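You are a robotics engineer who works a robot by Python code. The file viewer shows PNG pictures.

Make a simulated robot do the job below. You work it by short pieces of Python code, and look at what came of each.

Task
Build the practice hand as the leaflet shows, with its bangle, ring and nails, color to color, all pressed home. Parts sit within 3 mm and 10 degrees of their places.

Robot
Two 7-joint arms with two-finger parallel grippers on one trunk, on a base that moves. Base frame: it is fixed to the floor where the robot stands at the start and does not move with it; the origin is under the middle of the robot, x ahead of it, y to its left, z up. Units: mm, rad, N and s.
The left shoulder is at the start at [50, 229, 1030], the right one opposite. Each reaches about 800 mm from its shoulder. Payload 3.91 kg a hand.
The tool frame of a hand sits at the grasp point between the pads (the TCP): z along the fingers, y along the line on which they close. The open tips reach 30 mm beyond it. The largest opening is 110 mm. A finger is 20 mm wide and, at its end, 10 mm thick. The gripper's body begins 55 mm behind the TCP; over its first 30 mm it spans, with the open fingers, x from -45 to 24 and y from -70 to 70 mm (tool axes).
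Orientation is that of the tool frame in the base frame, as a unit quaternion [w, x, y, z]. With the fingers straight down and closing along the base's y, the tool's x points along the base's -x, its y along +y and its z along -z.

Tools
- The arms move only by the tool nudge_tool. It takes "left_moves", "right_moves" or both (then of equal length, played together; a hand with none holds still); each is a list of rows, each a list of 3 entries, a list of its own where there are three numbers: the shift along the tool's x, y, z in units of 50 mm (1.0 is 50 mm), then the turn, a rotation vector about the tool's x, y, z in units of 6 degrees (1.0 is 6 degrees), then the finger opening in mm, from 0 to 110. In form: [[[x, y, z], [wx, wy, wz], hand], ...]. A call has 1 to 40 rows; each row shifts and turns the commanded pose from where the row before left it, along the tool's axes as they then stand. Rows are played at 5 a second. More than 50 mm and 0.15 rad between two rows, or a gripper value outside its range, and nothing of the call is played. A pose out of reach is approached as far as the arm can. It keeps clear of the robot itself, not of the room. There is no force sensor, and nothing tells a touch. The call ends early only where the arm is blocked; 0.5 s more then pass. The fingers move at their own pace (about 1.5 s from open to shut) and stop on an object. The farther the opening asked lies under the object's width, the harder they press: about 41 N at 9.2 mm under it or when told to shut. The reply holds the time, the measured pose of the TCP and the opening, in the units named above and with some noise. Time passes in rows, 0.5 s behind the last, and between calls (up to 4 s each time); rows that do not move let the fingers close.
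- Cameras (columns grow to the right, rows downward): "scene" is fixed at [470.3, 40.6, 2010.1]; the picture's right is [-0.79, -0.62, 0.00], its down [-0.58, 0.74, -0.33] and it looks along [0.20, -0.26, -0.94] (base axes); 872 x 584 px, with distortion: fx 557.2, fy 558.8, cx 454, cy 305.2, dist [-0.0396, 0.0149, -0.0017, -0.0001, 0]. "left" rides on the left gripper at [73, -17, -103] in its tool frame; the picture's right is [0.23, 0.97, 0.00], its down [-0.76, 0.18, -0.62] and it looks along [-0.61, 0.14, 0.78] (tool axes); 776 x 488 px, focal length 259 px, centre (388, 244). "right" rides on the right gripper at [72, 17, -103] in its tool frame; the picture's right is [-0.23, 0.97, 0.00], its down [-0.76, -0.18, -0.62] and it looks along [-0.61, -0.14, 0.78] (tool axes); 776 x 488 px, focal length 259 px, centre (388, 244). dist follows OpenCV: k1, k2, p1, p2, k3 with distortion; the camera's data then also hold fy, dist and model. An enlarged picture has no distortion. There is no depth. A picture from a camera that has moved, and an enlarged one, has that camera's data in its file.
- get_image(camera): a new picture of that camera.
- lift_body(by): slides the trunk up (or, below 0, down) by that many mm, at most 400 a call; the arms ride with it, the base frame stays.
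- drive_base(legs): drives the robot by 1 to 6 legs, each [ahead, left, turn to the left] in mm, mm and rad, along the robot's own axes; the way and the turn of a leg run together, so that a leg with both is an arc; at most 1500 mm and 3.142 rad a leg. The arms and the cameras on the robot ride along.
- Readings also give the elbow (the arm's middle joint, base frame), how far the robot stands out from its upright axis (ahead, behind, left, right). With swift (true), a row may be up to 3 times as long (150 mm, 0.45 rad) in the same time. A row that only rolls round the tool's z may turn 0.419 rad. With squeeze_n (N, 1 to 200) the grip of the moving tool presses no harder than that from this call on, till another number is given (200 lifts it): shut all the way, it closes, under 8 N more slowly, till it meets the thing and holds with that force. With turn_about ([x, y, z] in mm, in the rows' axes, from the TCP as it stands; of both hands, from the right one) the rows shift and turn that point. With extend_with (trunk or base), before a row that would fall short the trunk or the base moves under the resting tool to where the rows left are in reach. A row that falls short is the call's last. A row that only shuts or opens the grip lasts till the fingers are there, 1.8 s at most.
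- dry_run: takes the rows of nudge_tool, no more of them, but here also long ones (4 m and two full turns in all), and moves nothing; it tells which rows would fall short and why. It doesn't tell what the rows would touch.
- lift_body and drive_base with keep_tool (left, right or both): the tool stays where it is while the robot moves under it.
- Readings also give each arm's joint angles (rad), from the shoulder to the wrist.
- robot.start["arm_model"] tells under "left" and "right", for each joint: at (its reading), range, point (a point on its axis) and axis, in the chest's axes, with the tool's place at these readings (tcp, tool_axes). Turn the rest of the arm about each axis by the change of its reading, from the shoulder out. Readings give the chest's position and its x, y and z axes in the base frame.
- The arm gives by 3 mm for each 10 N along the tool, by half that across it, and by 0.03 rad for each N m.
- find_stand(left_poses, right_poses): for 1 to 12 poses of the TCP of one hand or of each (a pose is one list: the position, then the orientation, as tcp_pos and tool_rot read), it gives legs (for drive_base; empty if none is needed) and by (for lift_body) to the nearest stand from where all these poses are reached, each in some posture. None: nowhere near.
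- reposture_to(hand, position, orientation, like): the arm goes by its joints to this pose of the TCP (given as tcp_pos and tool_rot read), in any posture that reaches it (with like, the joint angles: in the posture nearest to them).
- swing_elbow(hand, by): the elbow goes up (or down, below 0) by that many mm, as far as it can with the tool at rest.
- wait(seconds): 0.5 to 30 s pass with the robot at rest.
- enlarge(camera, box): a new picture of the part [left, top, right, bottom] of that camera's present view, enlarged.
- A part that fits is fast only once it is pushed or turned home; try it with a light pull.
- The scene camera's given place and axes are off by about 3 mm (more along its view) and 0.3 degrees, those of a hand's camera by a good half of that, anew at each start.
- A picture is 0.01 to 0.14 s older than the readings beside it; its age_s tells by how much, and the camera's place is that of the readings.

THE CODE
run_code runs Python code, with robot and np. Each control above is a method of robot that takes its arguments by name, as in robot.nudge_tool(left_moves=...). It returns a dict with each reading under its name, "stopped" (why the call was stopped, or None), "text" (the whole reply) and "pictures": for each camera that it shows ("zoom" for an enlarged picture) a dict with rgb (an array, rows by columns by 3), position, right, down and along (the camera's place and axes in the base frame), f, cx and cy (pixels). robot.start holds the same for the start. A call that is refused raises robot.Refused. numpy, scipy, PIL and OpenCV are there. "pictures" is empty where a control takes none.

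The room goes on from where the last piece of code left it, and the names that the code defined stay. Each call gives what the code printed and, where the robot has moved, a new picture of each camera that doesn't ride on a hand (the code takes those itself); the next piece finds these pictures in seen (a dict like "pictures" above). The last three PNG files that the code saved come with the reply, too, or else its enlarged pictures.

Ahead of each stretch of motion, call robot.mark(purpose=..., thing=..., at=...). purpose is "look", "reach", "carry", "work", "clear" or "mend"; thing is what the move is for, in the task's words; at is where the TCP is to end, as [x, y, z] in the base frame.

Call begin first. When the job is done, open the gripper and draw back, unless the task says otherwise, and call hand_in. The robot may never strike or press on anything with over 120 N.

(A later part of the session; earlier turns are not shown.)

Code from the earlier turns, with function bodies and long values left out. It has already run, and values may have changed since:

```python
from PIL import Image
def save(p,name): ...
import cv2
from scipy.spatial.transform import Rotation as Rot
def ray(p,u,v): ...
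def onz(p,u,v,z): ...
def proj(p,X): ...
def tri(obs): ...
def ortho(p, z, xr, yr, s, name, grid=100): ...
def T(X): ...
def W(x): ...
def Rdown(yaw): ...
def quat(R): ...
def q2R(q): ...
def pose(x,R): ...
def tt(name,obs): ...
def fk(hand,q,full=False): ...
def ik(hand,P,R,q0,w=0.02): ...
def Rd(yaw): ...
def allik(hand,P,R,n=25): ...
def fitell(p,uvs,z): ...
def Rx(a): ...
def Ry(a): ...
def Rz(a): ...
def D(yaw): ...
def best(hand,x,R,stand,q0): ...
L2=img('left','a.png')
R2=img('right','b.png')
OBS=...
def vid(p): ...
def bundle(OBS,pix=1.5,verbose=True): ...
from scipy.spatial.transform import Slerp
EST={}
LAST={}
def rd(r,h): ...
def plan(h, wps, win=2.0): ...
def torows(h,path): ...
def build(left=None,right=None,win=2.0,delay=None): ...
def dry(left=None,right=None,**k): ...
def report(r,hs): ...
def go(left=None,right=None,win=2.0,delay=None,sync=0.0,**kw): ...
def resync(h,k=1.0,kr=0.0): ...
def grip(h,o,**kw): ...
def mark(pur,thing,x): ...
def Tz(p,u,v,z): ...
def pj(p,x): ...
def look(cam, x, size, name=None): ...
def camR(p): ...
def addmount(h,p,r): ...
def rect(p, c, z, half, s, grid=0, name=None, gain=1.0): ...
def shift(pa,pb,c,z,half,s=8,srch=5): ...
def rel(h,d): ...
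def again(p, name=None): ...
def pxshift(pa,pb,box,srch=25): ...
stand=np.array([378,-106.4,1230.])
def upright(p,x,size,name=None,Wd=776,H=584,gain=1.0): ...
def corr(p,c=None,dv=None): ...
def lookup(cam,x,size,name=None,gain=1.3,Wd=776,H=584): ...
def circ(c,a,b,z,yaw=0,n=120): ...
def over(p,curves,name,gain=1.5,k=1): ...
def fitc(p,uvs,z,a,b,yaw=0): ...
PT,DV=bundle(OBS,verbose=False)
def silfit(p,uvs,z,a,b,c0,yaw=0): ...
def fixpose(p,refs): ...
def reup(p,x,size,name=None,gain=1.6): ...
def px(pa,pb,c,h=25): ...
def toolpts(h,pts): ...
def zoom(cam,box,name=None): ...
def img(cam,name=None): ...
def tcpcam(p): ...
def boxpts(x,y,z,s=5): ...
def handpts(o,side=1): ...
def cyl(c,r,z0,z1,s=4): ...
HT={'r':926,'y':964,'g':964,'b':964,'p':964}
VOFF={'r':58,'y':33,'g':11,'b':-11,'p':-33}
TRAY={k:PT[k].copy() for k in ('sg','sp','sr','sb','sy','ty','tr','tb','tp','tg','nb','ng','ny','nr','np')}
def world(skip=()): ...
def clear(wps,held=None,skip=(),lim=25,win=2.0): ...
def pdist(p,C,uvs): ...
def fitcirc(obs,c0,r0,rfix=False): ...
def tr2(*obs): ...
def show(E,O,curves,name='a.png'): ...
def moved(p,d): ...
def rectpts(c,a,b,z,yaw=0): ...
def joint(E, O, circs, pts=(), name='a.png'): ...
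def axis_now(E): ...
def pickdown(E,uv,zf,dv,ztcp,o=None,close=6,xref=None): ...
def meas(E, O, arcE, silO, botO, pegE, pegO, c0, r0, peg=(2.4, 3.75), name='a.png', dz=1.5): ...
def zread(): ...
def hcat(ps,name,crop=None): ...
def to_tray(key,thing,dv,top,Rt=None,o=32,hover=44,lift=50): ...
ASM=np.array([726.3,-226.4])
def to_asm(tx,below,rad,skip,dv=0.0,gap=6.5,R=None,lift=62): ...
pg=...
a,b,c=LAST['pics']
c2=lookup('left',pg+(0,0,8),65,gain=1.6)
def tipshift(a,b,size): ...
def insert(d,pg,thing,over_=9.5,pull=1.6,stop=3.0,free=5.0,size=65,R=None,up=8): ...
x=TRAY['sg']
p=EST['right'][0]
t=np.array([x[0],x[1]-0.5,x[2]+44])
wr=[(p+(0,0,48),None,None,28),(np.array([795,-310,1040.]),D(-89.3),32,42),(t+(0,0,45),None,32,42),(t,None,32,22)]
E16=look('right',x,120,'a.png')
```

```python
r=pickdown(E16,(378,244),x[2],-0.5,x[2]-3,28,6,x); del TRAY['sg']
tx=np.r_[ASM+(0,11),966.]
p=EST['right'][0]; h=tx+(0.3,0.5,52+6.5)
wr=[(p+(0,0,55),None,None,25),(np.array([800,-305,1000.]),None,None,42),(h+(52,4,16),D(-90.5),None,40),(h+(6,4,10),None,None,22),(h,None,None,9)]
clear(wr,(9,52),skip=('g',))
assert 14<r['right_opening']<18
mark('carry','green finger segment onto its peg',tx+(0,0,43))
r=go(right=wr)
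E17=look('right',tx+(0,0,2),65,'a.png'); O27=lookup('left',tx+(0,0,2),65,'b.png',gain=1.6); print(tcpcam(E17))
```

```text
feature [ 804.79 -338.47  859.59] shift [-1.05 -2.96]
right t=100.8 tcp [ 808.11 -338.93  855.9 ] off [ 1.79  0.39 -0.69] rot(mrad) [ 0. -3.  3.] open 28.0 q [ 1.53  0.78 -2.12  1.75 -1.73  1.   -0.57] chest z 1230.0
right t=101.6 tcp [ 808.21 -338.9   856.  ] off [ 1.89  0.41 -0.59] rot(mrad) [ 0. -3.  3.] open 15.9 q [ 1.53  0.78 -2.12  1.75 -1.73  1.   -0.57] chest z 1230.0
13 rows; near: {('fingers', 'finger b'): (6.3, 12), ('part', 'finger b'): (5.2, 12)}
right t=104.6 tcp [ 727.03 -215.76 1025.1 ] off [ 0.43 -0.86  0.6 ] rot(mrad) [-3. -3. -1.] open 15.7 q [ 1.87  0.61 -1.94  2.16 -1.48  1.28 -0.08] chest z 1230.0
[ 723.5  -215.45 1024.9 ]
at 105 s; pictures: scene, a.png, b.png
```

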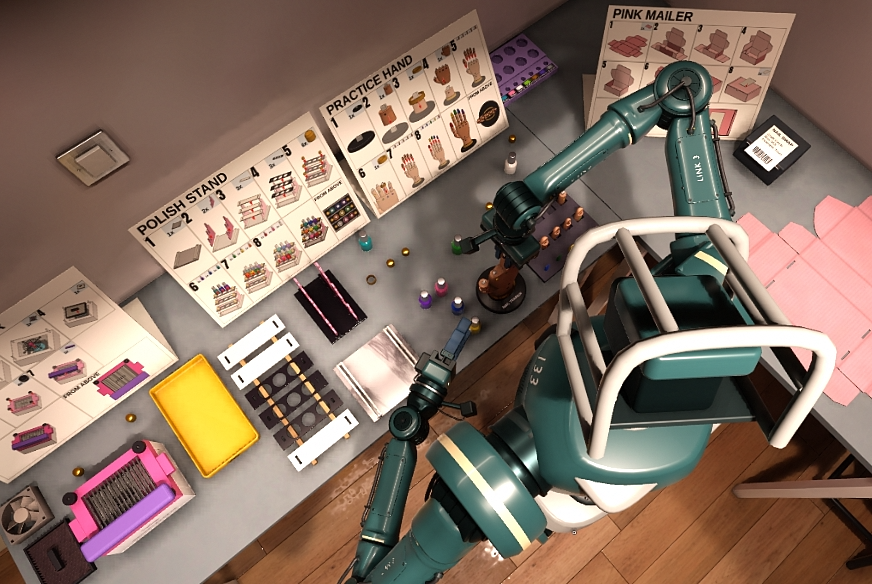

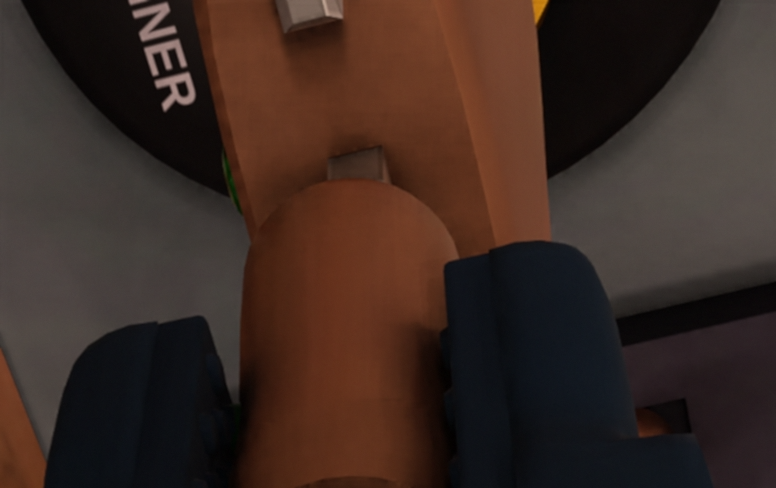

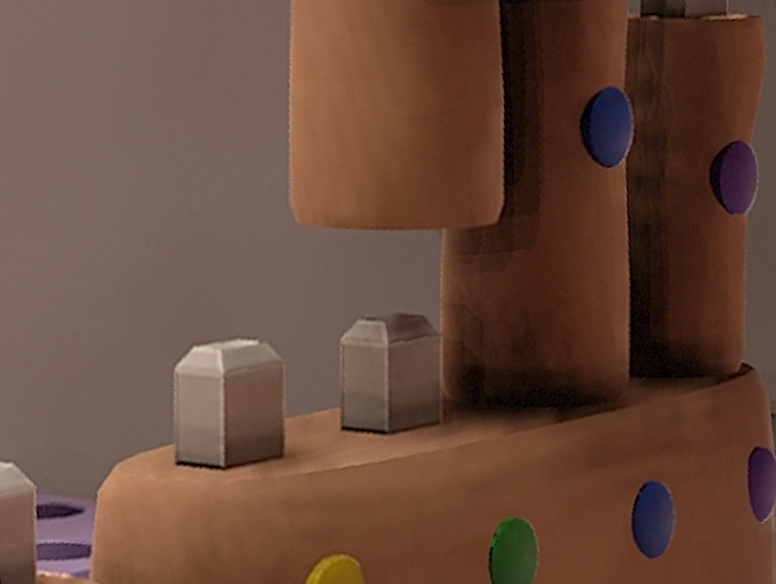

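```python
d,pg=meas(E17,O27,[(246,265),(264,222),(300,192),(350,179),(395,187),(432,212),(456,252)],(289,504),230,[(329,157),(381,146)],[(342,429),(389,433),(441,423)],tx-(0,0,9),9,name='b.png')
assert np.abs(d[:2]).max()<2.5
insert(d,pg,'green finger segment')
```

```text
cam offset [0.75 0.79 0.05] rms 0.43 part [ 724.14 -213.68  974.28    8.82] peg [ 725.17 -214.36  956.91   -0.3 ] move [  1.02  -0.68 -17.37]
right t=106.0 tcp [ 726.43 -217.22 1008.9 ] off [-1.19 -1.64 -1.23] rot(mrad) [-1. -2. -1.] open 15.7 q [ 1.83  0.61 -1.96  2.15 -1.52  1.26 -0.07] chest z 1230.0
lag -1.7
right t=107.1 tcp [ 727.   -215.15 1008.9 ] off [-0.62  0.43 11.27] rot(mrad) [-1. -7.  2.] open 15.7 q [ 1.85  0.6  -1.98  2.15 -1.51  1.24 -0.08] chest z 1229.0
gap was 2.21 0.96
right t=108.1 tcp [ 726.97 -215.46 1009.  ] off [-0.66  0.12 -0.52] rot(mrad) [ 1. -6.  0.] open 15.7 q [ 1.85  0.6  -1.97  2.15 -1.51  1.24 -0.07] chest z 1229.1
rise under pull (np.float64(0.1722582816578371), 0.97)
at 108 s; pictures: scene, b.png, a.png
```

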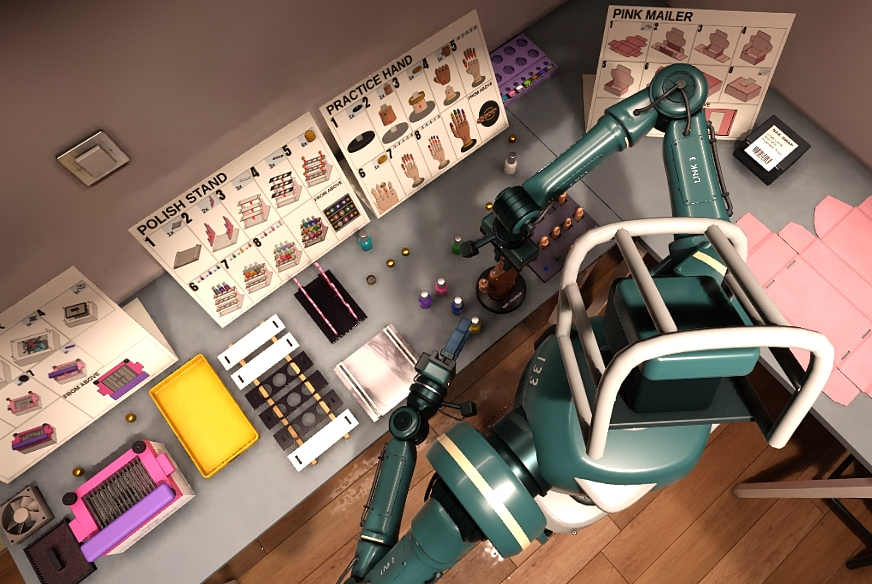

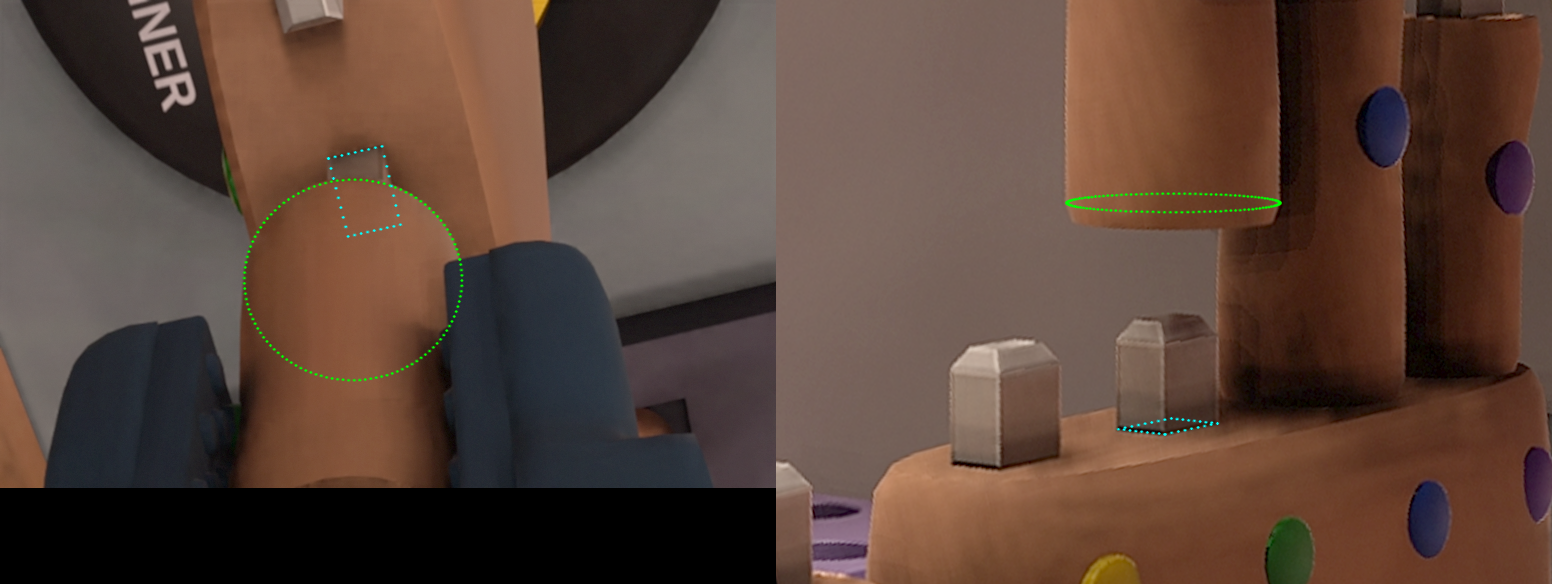

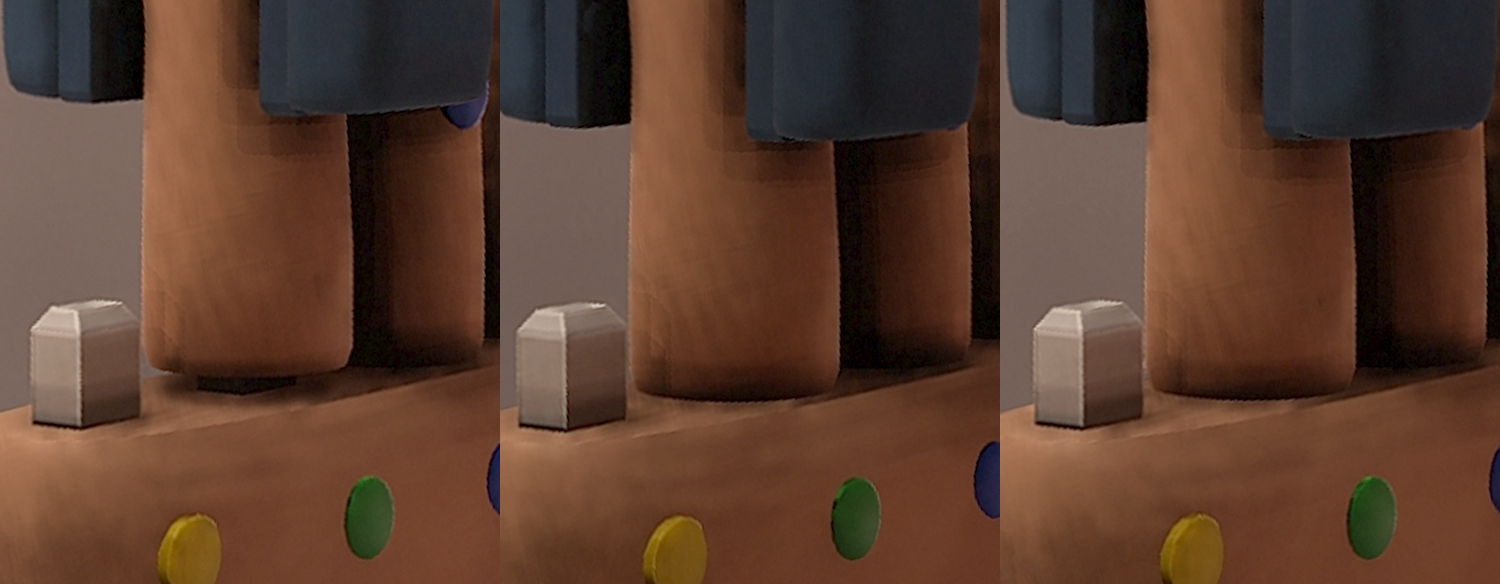

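```python
mark('clear','green finger segment',rel('right',(0,0,55)))
r=grip('right',28)
HT['g']=1013; VOFF['g']=11.5
x=TRAY['sy']; p=EST['right'][0]; t=np.array([x[0],x[1]-1.5,x[2]+44])
wr=[(p+(0,0,55),None,None,28),(np.array([775,-335,1050.]),D(-89.3),32,42),(t+(0,12,45),None,32,42),(t,None,32,22)]
clear(wr,None,skip=('sy',))
mark('reach','yellow finger segment',(x[0],x[1]-1.5,x[2]-3))
r=go(right=wr)
E18=look('right',x,120,'a.png'); O28=lookup('left',(727,-215,975),130,'b.png',gain=1.6); print(tcpcam(E18))
```

```text
right t=108.7 tcp [ 726.77 -215.51 1009.1 ] off [-0.85  0.08 -0.42] rot(mrad) [ 1. -6. -1.] open 27.7 q [ 1.85  0.6  -1.97  2.15 -1.51  1.24 -0.07] chest z 1229.4
14 rows; near: {('fingers', 'finger g'): (2.4, 2), ('fingers', 'finger b'): (18.5, 4)}
right t=112.0 tcp [ 809.58 -491.53  897.9 ] off [ 0.91 -1.29  0.2 ] rot(mrad) [ 3. -2.  3.] open 32.0 q [ 1.63  1.14 -2.11  1.68 -1.6   1.08 -1.04] chest z 1231.7
[ 807.56 -490.56  897.4 ]
at 112 s; pictures: scene, a.png, b.png
```

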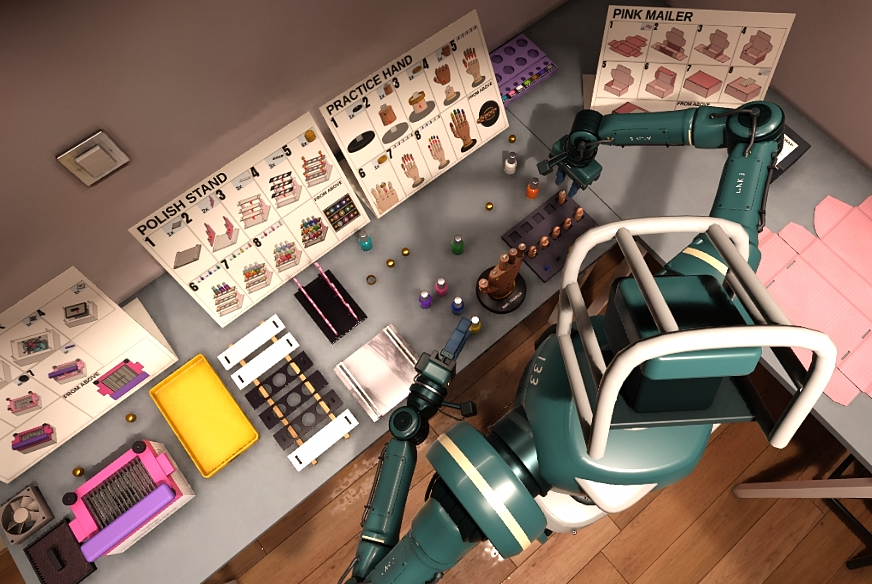

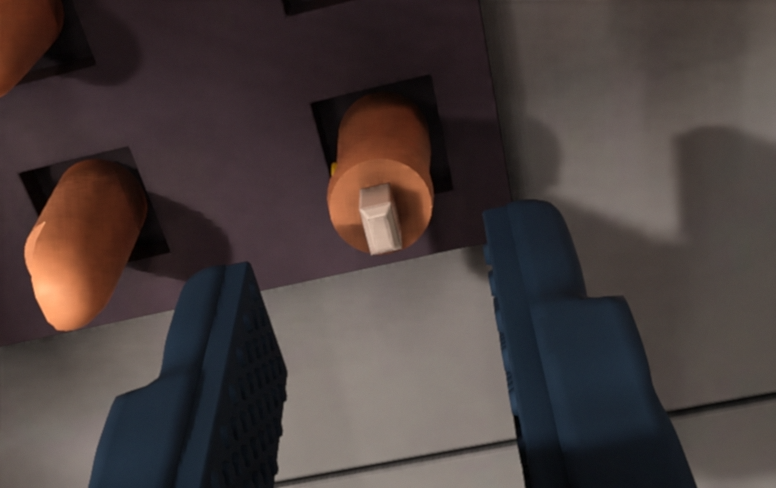

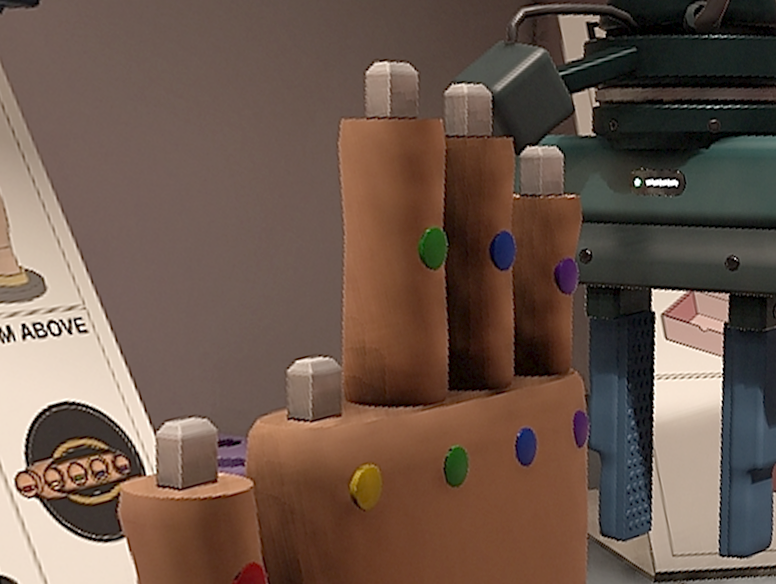

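```python
r=pickdown(E18,(383,234),x[2],-1.5,x[2]-2,28,6,x); del TRAY['sy']
tx=np.r_[ASM+(-0.3,33),966.]
p=EST['right'][0]; h=tx+(0.3,2.0,47+6.5)
wr=[(p+(0,0,55),None,None,25),(np.array([795,-335,1000.]),None,None,42),(h+(52,0,16),D(-90.5),None,42),(h+(6,4,10),None,None,22),(h,None,None,9)]
clear(wr,(9,47),skip=('y',))
assert 14<r['right_opening']<18
mark('carry','yellow finger segment onto its peg',tx+(0,1.5,38))
r=go(right=wr)
E19=look('right',tx+(0,0,2),65,'a.png'); O29=lookup('left',tx+(0,0,2),65,'b.png',gain=1.6); print(tcpcam(E19))
```

```text
feature [ 808.26 -486.91  853.7 ] shift [1.4  2.35]
right t=113.4 tcp [ 811.32 -488.78  851.9 ] off [2.66 1.45 0.2 ] rot(mrad) [ 2. -1.  3.] open 27.6 q [ 1.56  1.06 -2.17  1.6  -1.6   0.96 -1.04] chest z 1228.6
right t=113.9 tcp [ 811.57 -488.52  851.8 ] off [2.91 1.71 0.1 ] rot(mrad) [ 3. -2.  3.] open 15.7 q [ 1.56  1.06 -2.17  1.6  -1.6   0.96 -1.04] chest z 1228.6
16 rows; near: {('fingers', 'finger b'): (22.5, 10), ('fingers', 'finger g'): (5.3, 15), ('part', 'finger g'): (5.5, 15)}
right t=117.5 tcp [ 727.46 -189.03 1019.3 ] off [ 1.16  2.37 -0.2 ] rot(mrad) [1. 2. 6.] open 15.6 q [ 1.84  0.52 -1.93  2.11 -1.48  1.26 -0.04] chest z 1230.0
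[ 725.96 -189.09 1019.  ]
at 117 s; pictures: scene, a.png, b.png
```

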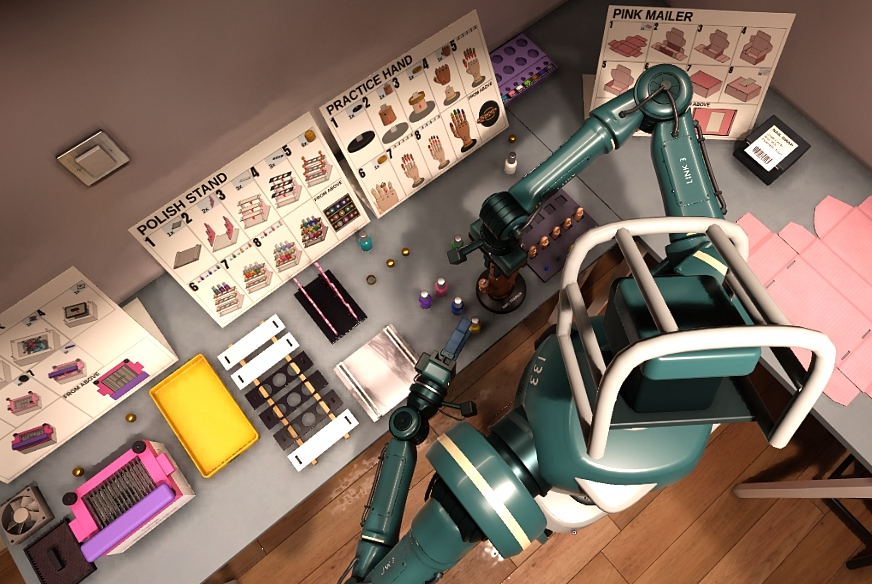

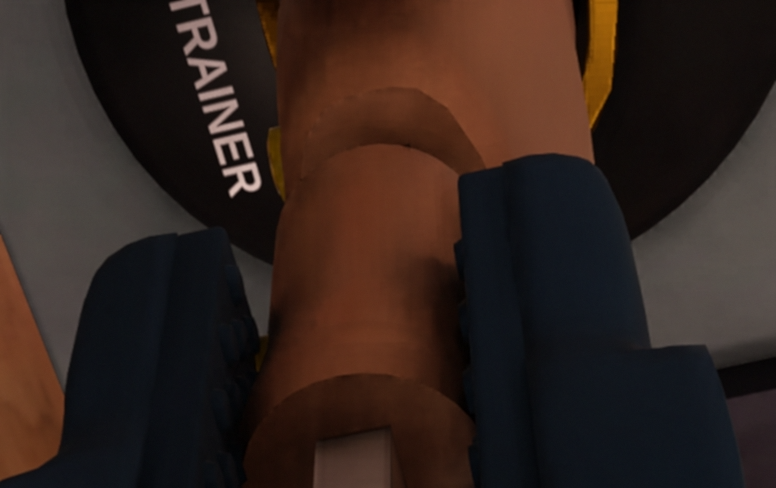

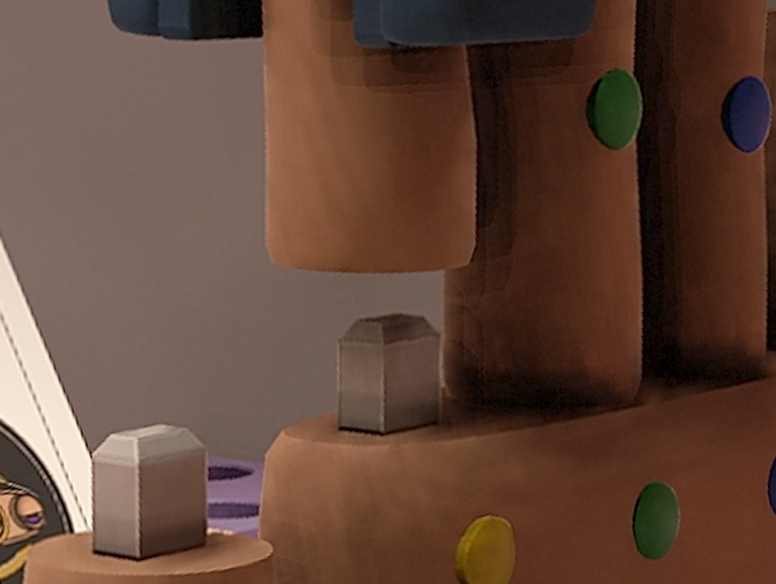

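```python
d,pg=meas(E19,O29,[(280,220),(297,186),(335,155),(380,144),(420,150),(455,172)],(265,476),272,[None,(410,146)],[(338,429),(385,433),(438,423)],tx-(0,0,9),8.6,name='a.png')
P_=np.array([Tz(E19,*uv,pg[2]) for uv in [(302,160),(310,128),(345,96),(390,87),(430,95),(460,124),(484,165)]]); print(P_[:,:2].T)
print(shift(E17,E19,(688,-247),815.5,(5,7)))
```

```text
cam offset [-0.01  0.17  0.12] rms 0.37 part [ 726.02 -191.09  970.82    8.74] peg [ 726.44 -194.05  956.56    0.98] move [  0.41  -2.96 -14.26]
[[ 719.26  720.68  724.33  728.28  731.47  733.46  734.75]
 [-189.48 -186.75 -184.61 -184.71 -186.2  -189.39 -193.62]]
(array([ 2.5 , -0.88]), 0.99)
at 117 s; pictures: a.png
```

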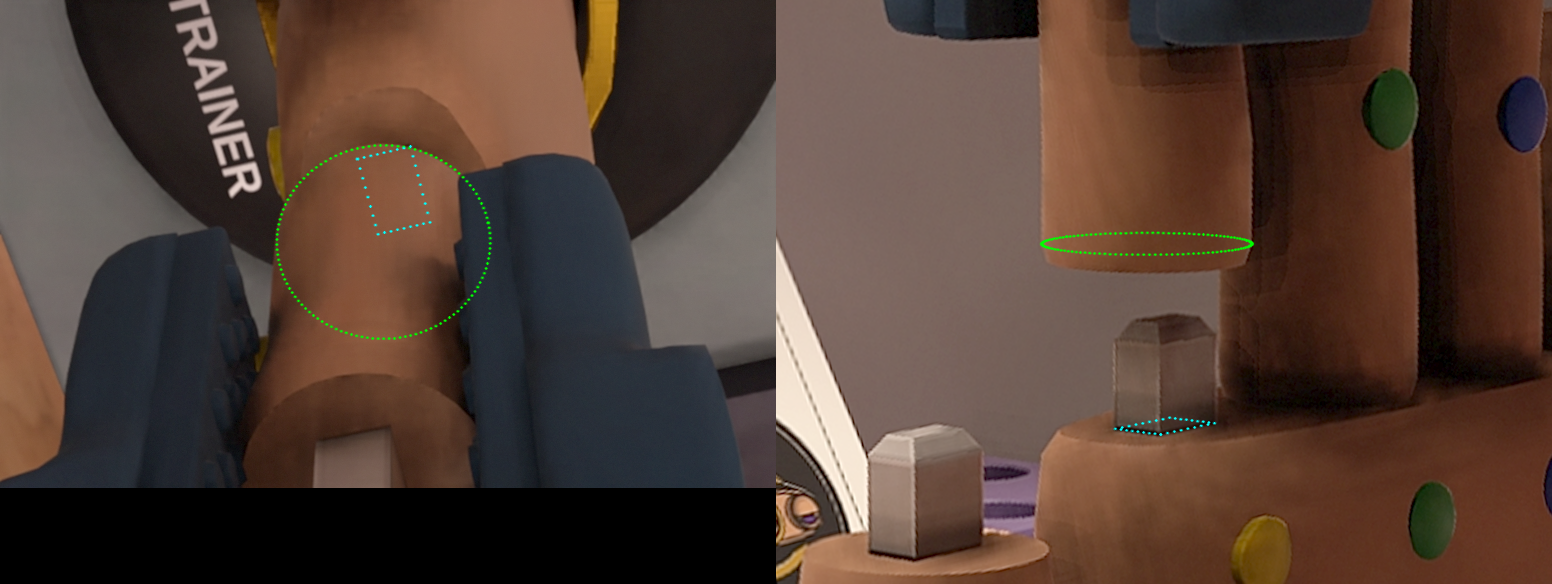

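```python
insert(d+(0,0,0.4),pg,'yellow finger segment',free=3.5)
```

```text
right t=118.5 tcp [ 728.24 -191.62 1009.  ] off [1.52 2.73 0.36] rot(mrad) [7. 2. 6.] open 15.6 q [ 1.82  0.53 -1.94  2.12 -1.5   1.25 -0.04] chest z 1230.0
lag 0.4
right t=119.7 tcp [ 728.52 -191.05 1004.8 ] off [1.81 3.31 8.66] rot(mrad) [-2.  1.  4.] open 15.2 q [ 1.81  0.52 -1.95  2.1  -1.51  1.25 -0.04] chest z 1230.4
gap was 4.6 0.95
right t=120.7 tcp [ 728.33 -191.6  1005.6 ] off [ 1.62  2.76 -1.64] rot(mrad) [5. 6. 6.] open 15.2 q [ 1.81  0.53 -1.95  2.11 -1.51  1.24 -0.04] chest z 1228.9
rise under pull (np.float64(0.37271984113553136), 0.96)
at 121 s; pictures: scene, a.png
```

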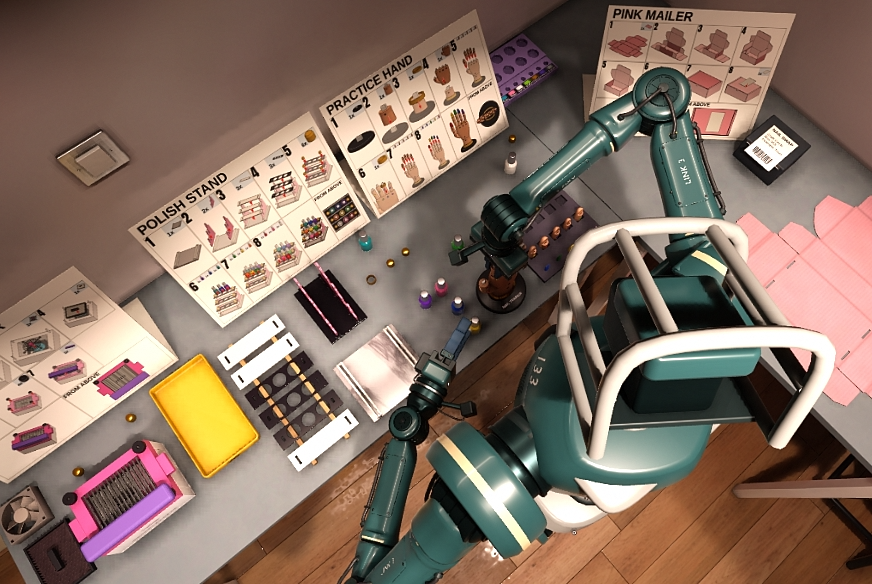

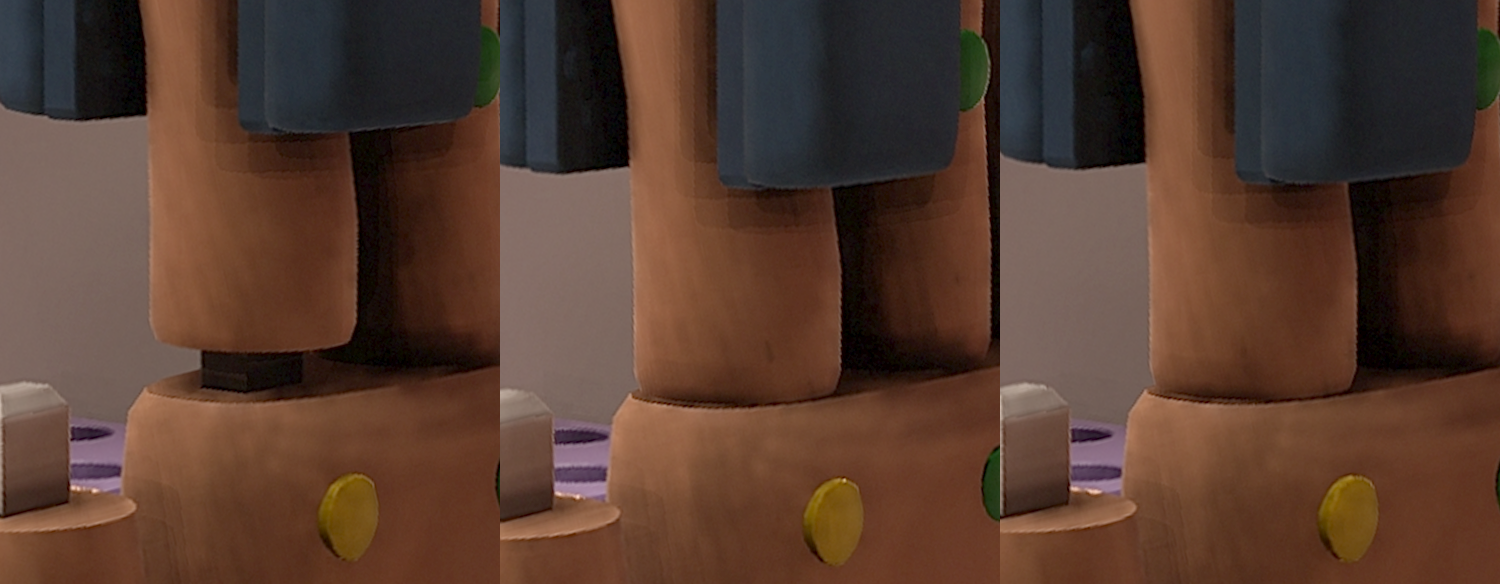

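```python
go(right=[(LAST['seat']+(0,0,-1.2),None,None,5)],win=1.0)
mark('clear','yellow finger segment',rel('right',(0,0,55)))
r=grip('right',28)
HT['y']=1007; VOFF['y']=36
Z5=zoom('scene',[285,235,395,350],'a.png')
Image.fromarray(cv2.resize(R2['rgb'][95:215,590:770],None,fx=4,fy=4,interpolation=cv2.INTER_CUBIC)).save('b.png')
Image.fromarray(cv2.resize(L2['rgb'][140:240,420:560],None,fx=5,fy=5,interpolation=cv2.INTER_CUBIC)).save('c.png')
```

```text
right t=121.2 tcp [ 728.29 -191.41 1005.5 ] off [1.58 2.95 1.06] rot(mrad) [5. 3. 6.] open 15.2 q [ 1.81  0.53 -1.95  2.11 -1.51  1.24 -0.04] chest z 1229.2
right t=121.8 tcp [ 729.28 -191.7  1003.6 ] off [ 2.57  2.66 -0.84] rot(mrad) [-1. -2.  6.] open 28.2 q [ 1.81  0.52 -1.95  2.11 -1.52  1.25 -0.04] chest z 1229.2
at 122 s; pictures: scene, a.png, b.png, c.png
```

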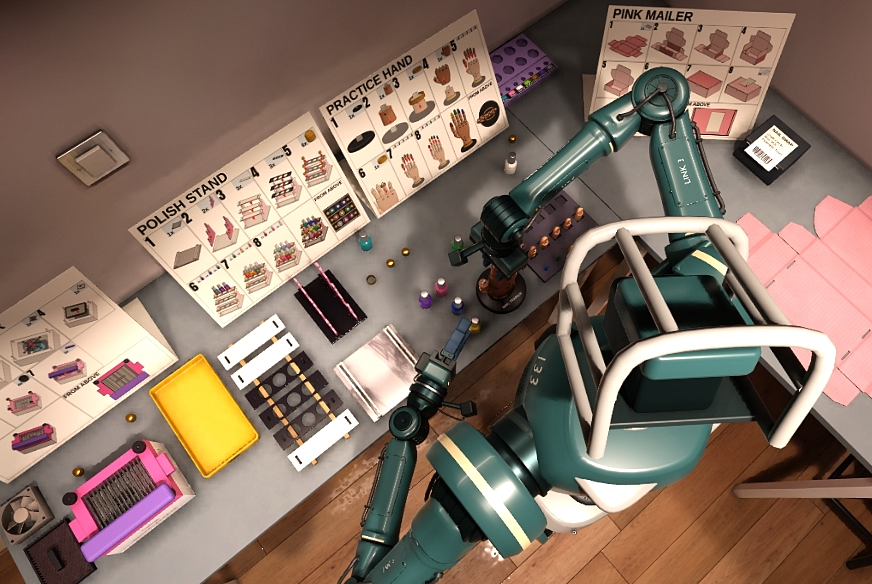

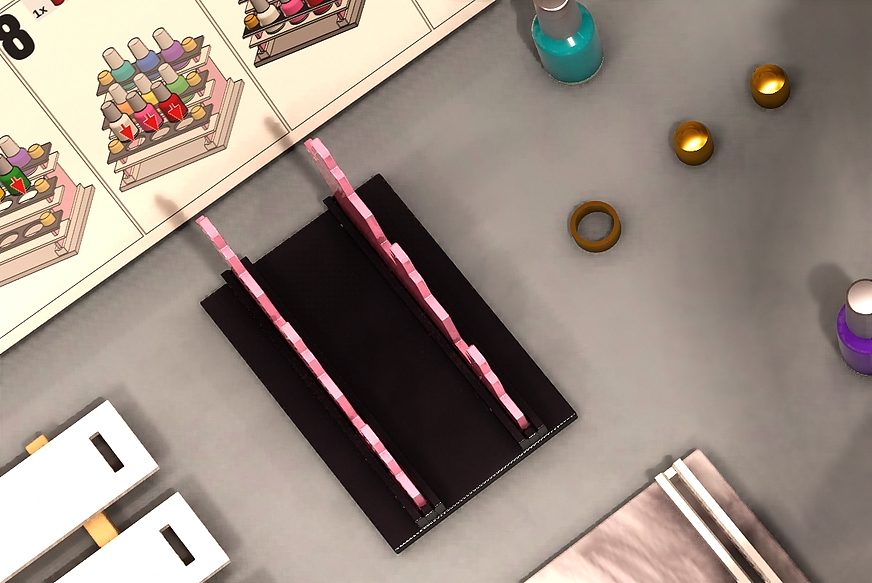

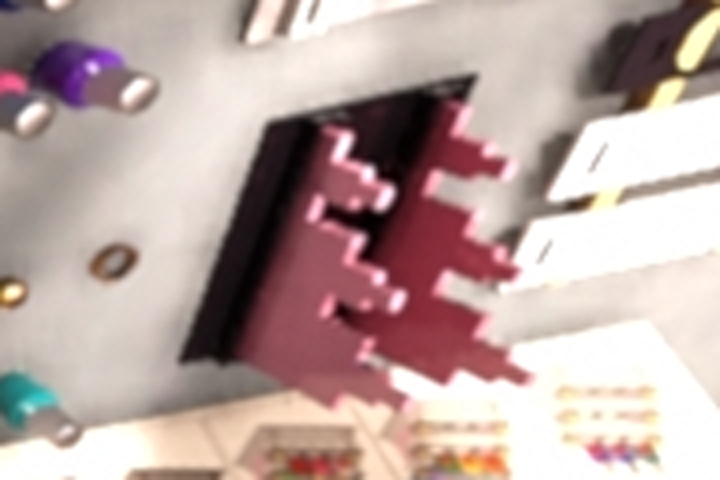

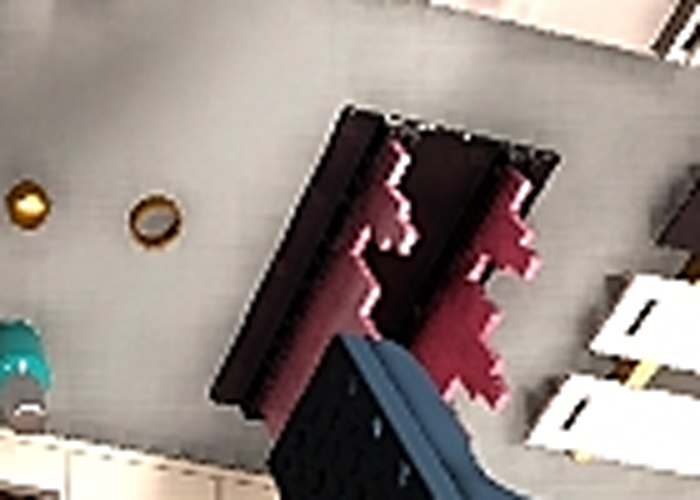

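```python
print(Tz(Z5,527,432,815),Tz(Z5,335,207,815))
for a,b in [((472,349),(385,195)),((396,247),(398,298)),((311,143),(405,400))]: print(tr2((Z5,*a),(R2,590+b[0]/4,95+b[1]/4)))
print('knobs',Tz(Z5,693,140,812),Tz(Z5,770,82,812),'ring',PT['ring'])
_w=world
def world(skip=()):
    ob=_w(skip); ob['pink']=np.vstack([boxpts((875,925),(60,70),(801,890)),boxpts((925,975),(60,70),(801,935)),boxpts((975,1030),(60,70),(801,980))])
    ob['knobs']=np.vstack([cyl((941,-73),8,801,817),cyl((942,-119),8,801,817)])
    ob['leaflet']=np.array([(1055+0.54*(z-800),v,z) for z in range(800,1100,8) for v in range(-560,320,8)])
    return ob
RPL=Rx(15)@D(-90.5)
RG=np.array([936.,-10.9,808.4])
for yaw in (-20,-35,-50):
    Rp=Rz(yaw)@RPL; tcp=np.array([RG[0],RG[1],804.4])+Rp@np.array([4.,0,-30])
    print(yaw,tcp,best('right',tcp,Rp,stand,np.array([1.2,-0.1,-1.7,0.8,-2,1,-0.5])))
    p=EST['right'][0]
    wr=[(p+(0,0,55),None,None,28),(np.array([850,-100,1020.]),Slerp([0,1],Rot.from_matrix(np.array([D(-90.5),Rp])))(0.8).as_matrix(),38,42),(tcp+(0,0,80),Rp,38,40),(tcp,None,38,20)]
    clear(wr,None,lim=45); dry(right=wr)
```

```text
[873.2   72.64 815.  ] [1015.39   77.08  815.  ]
(array([899.52,  72.04, 862.48]), 1.95)
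(array([944.82,  72.28, 893.03]), 2.16)
(array([993.5 ,  74.74, 919.11]), 2.57)
knobs [939.95 -69.84 812.  ] [ 940.66 -115.17  812.  ] ring [936.3  -10.77 808.99]
-20 [934.7  -14.58 834.41] (array([ 1.16, -0.22, -1.56,  0.51, -1.73,  1.04, -0.49]), np.float64(0.0), np.float64(0.18), array([ 701.19, -247.42, 1111.08]))
16 rows; near: {('fingers', 'finger y'): (1.5, 2), ('fingers', 'finger g'): (11.2, 2), ('fingers', 'bottle2'): (34.8, 14), ('camera', 'pink'): (10.5, 15), ('body', 'bottle2'): (17.3, 15)}
16 rows: every row is in reach
-35 [933.79 -14.12 834.41] (array([ 1.15, -0.19, -1.57,  0.62, -1.85,  1.03, -0.11]), np.float64(0.0), np.float64(0.21), array([ 702.76, -257.54, 1107.69]))
16 rows; near: {('fingers', 'finger y'): (4.3, 0), ('fingers', 'bottle2'): (35.5, 13), ('camera', 'pink'): (12.7, 13), ('body', 'pink'): (26.0, 15), ('fingers', 'knobs'): (27.4, 15), ('body', 'bottle2'): (23.0, 15)}
16 rows: every row is in reach
-50 [933.03 -13.43 834.41] (array([ 1.14, -0.19, -1.57,  0.67, -1.96,  1.04,  0.23]), np.float64(0.0), np.float64(0.21), array([ 701.96, -258.05, 1105.61]))
18 rows; near: {('fingers', 'finger y'): (2.3, 2), ('fingers', 'finger g'): (10.1, 2), ('fingers', 'pink'): (37.5, 14), ('body', 'pink'): (13.5, 17), ('camera', 'pink'): (24.6, 15), ('fingers', 'bottle2'): (35.3, 14), ('fingers', 'knobs'): (20.7, 17)}
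18 rows: every row is in reach
at 122 s; pictures: scene
```

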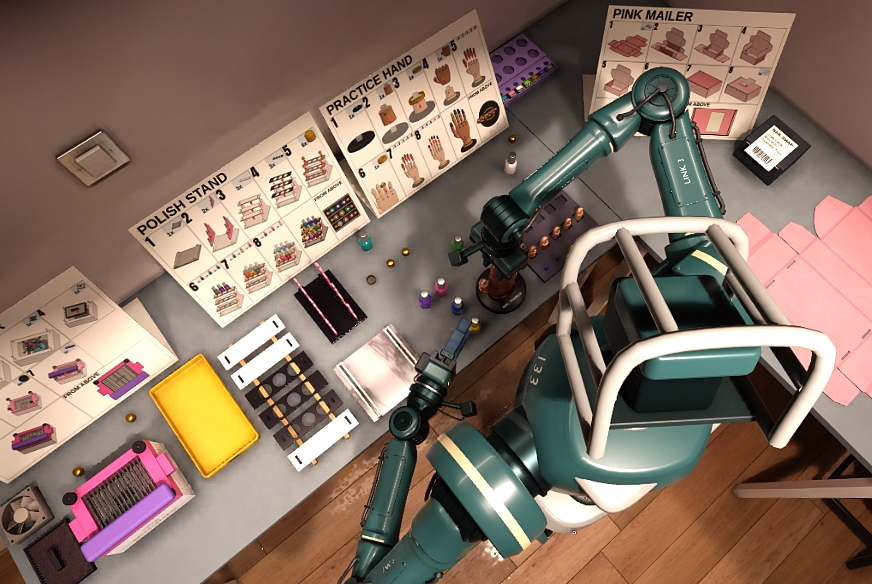

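```python
def world(skip=()):
    ob=_w(skip); ob['pink']=np.vstack([boxpts((875,915),(67,77),(801,870)),boxpts((915,965),(67,77),(801,900)),boxpts((965,1030),(67,77),(801,930))])
    ob['knobs']=np.vstack([cyl((940,-70),8,801,817),cyl((941,-115),8,801,817)])
    ob['leaflet']=np.array([(1055+0.54*(z-800),v,z) for z in range(800,1100,8) for v in range(-560,320,8)])
    return ob
RG=np.array([936.3,-10.8,809.]); RPK=Rz(-35)@RPL
tcp=np.array([RG[0],RG[1],804.4])+RPK@np.array([4.,0,-30]); p=EST['right'][0]
wr=[(p+(0,0,52),None,None,28),(p+(10,12,66),None,None,28),(np.array([850,-100,1020.]),Slerp([0,1],Rot.from_matrix(np.array([D(-90.5),RPK])))(0.8).as_matrix(),38,42),(tcp+(0,0,95),RPK,38,40),(tcp+(0,0,45),None,38,22)]
clear(wr,None,lim=35)
mark('reach','ring',tcp)
r=go(right=wr); print('elbow',T(r['right_elbow']))
E20=look('right',RG,110,'a.png'); O30=lookup('left',(727,-215,1000),170,'b.png',gain=1.6); print(tcpcam(E20))
```

```text
15 rows; near: {('fingers', 'finger y'): (3.1, 2), ('fingers', 'finger g'): (8.9, 2)}
right t=125.1 tcp [936.55 -11.77 880.  ] off [2.46 2.24 0.59] rot(mrad) [4. 1. 2.] open 38.3 q [ 1.36 -0.17 -1.89  0.74 -1.49  0.97 -0.04] chest z 1229.3
elbow [ 721.45 -265.44 1164.8 ]
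[935.27 -11.75 878.96]
at 125 s; pictures: scene, a.png, b.png
```

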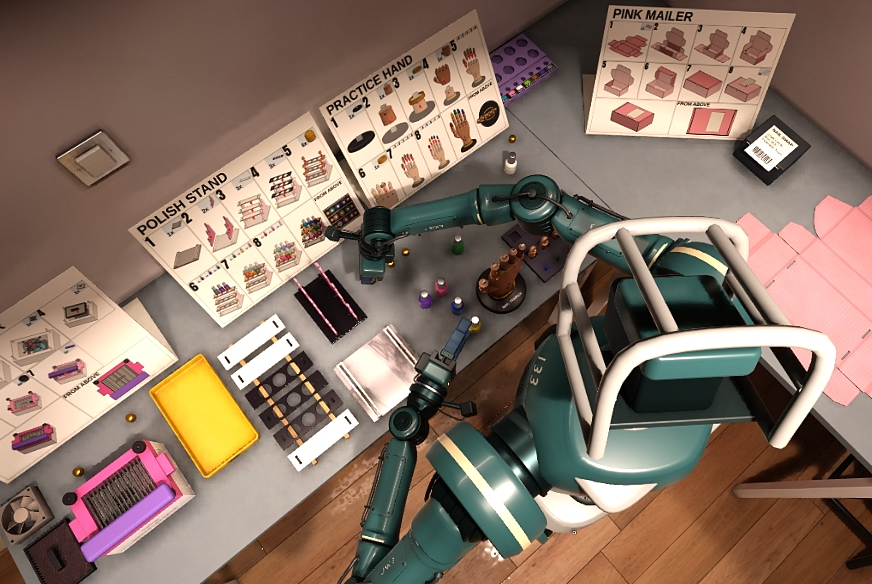

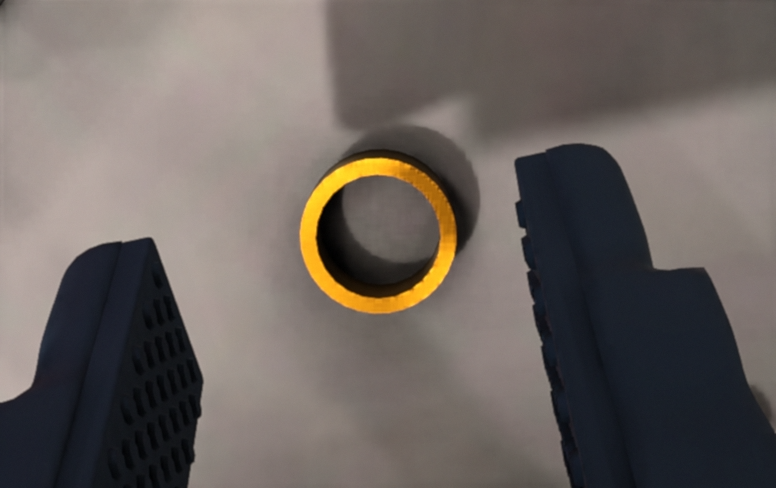

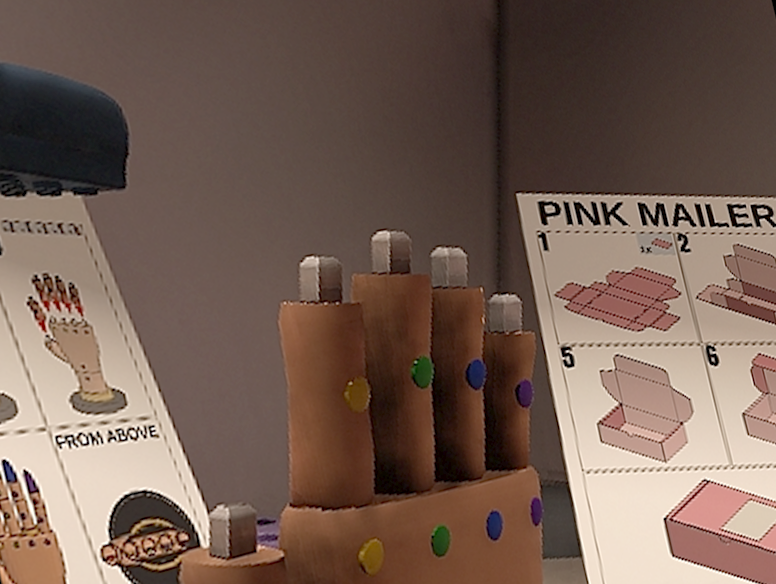

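```python
OBS['ring'].append((E20,378.5,235.5)); PT,DV=bundle(OBS,verbose=False); print(PT['ring'],DV[vid(E20)][:3])
z=PT['ring'][2]
eo=[(378,157),(420,167),(447,198),(457,237),(446,277),(418,305),(378,314),(338,303),(311,276),(300,235),(311,195),(340,166)]
ei=[(378,175),(412,185),(433,208),(440,238),(430,270),(408,290),(378,297),(345,287),(324,264),(317,235),(326,204),(348,183)]
ro=fitell(E20,eo,z); print(ro,fitell(E20,ei,z))
print([Tz(E20,378,149,zz) for zz in (800,802)],Tz(E20,378,157,z))
tc=tcpcam(E20); Rr=EST['right'][1]
def totool(p,u,v,zt,tc,R):
    o,dd=ray(corr(p),u,v); o=R.T@(T(o)-tc); dd=R.T@T(dd); return o+dd*(zt-o[2])/dd[2]
print('tips in tool',[totool(E20,*uv,30,tc,Rr) for uv in [(151,237),(203,380),(515,159)]])
print('ring in tool',Rr.T@(np.array([ro[0],ro[1],z])-tc))
```

```text
scene [-0.64  1.45 -3.16] [-4.51  0.9  -4.48]
left [-1.53  0.1  -0.67] [-3.28 -1.81  0.18]
right [-1.3   0.19 -0.93] [ 0.07  0.14 -0.41]
[936.62 -10.19 808.43] [-0.05 -0.68  0.05]
[936.3   -9.57  22.46  22.81 135.13] [936.32  -9.56  17.56  17.59 177.51]
[array([944.11,  -1.85, 800.  ]), array([944.41,  -1.68, 802.  ])] [944.59  -1.89 808.43]
tips in tool [array([  9.81, -21.13,  30.  ]), array([ -9.7 , -20.99,  30.  ]), array([ 9.99, 19.52, 30.  ])]
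ring in tool [-15.96  -0.26  68.74]
at 125 s; pictures: none, as the robot has not moved
```

```python
t=np.array([ro[0],ro[1],804.0])-Rr@np.array([-4,-0.8,30]); dl=t-tc; dl[2]=t[2]-879.4; print(dl)
r=go(right=[(rel('right',(dl[0],dl[1],dl[2]+20)),None,32,16),(rel('right',dl),None,32,10)],win=1.5)
r=grip('right',13)
E21=look('right',RG,70,'a.png'); print(tcpcam(E21))
```

```text
[ -0.53  -1.5  -45.39]
right t=126.7 tcp [937.23 -12.54 835.1 ] off [3.67 2.97 1.08] rot(mrad) [4. 1. 4.] open 32.3 q [ 1.25 -0.23 -1.89  0.57 -1.49  0.92 -0.13] chest z 1229.3
right t=127.5 tcp [937.13 -12.57 835.  ] off [3.57 2.95 0.98] rot(mrad) [4. 1. 4.] open 19.9 q [ 1.25 -0.23 -1.89  0.57 -1.49  0.92 -0.13] chest z 1229.3
[934.72 -14.33 834.66]
at 128 s; pictures: scene, a.png
```

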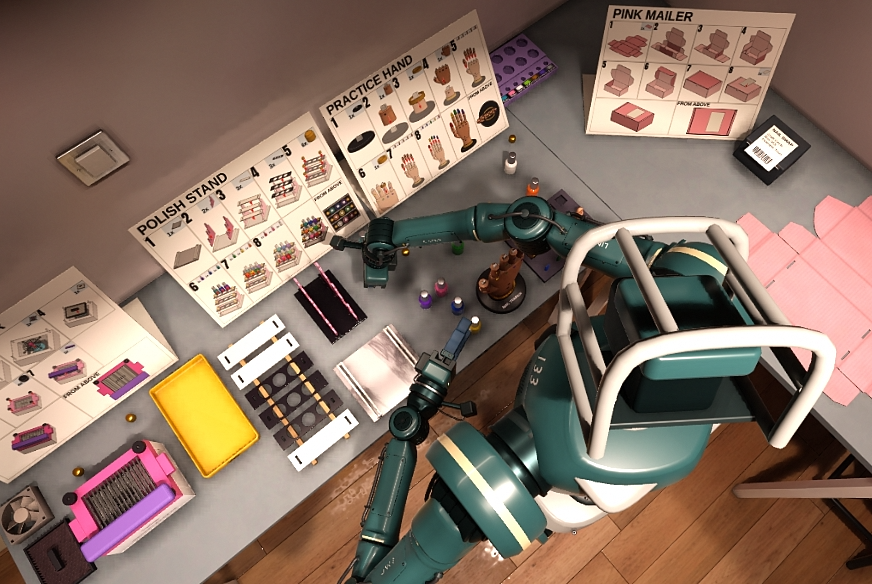

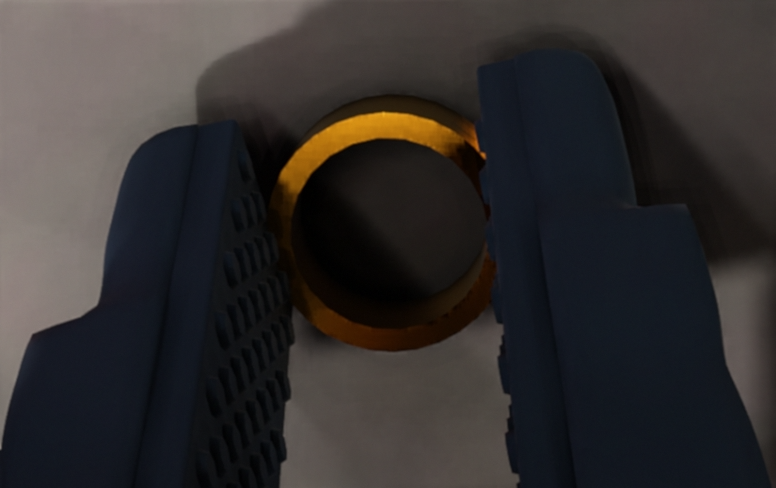

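```python
EST['right'][0]=rel('right',(1.5,1.8,0.6))
tx=np.r_[ASM+(0,-11.7),1000.5]; h=tx+(0,-3.9,33.5+15); p=EST['right'][0]
wr=[(p+(0,0,60),None,None,28),(np.array([895,-70,990.]),None,None,42),(h+(50,22,18),RPL,None,40),(h+(4,2,14),None,None,25),(h,None,None,10)]
clear(wr,(11.3,33.5),skip=('b',),lim=30)
mark('carry','ring onto the blue finger',tx+(0,-3.9,-10))
r=go(right=wr); print('elbow',T(r['right_elbow']))
E22=look('right',tx+(0,0,12),60,'a.png'); O31=lookup('left',tx+(0,0,10),65,'b.png',gain=1.6); print(tcpcam(E22))
```

```text
16 rows; near: {('fingers', 'knobs'): (28.6, 0), ('body', 'bottle2'): (25.0, 0), ('camera', 'pink'): (30.0, 0), ('fingers', 'finger g'): (11.0, 15), ('part', 'finger g'): (2.9, 15)}
right t=131.0 tcp [ 727.19 -242.35 1046.9 ] off [ 0.89 -0.35 -2.1 ] rot(mrad) [ 5. -2.  2.] open 19.9 q [ 1.81  0.92 -1.85  2.24 -1.42  1.16 -0.3 ] chest z 1230.9
elbow [ 622.9 -570.3 1275.6]
[ 725.49 -243.33 1046.86]
at 131 s; pictures: scene, a.png, b.png
```

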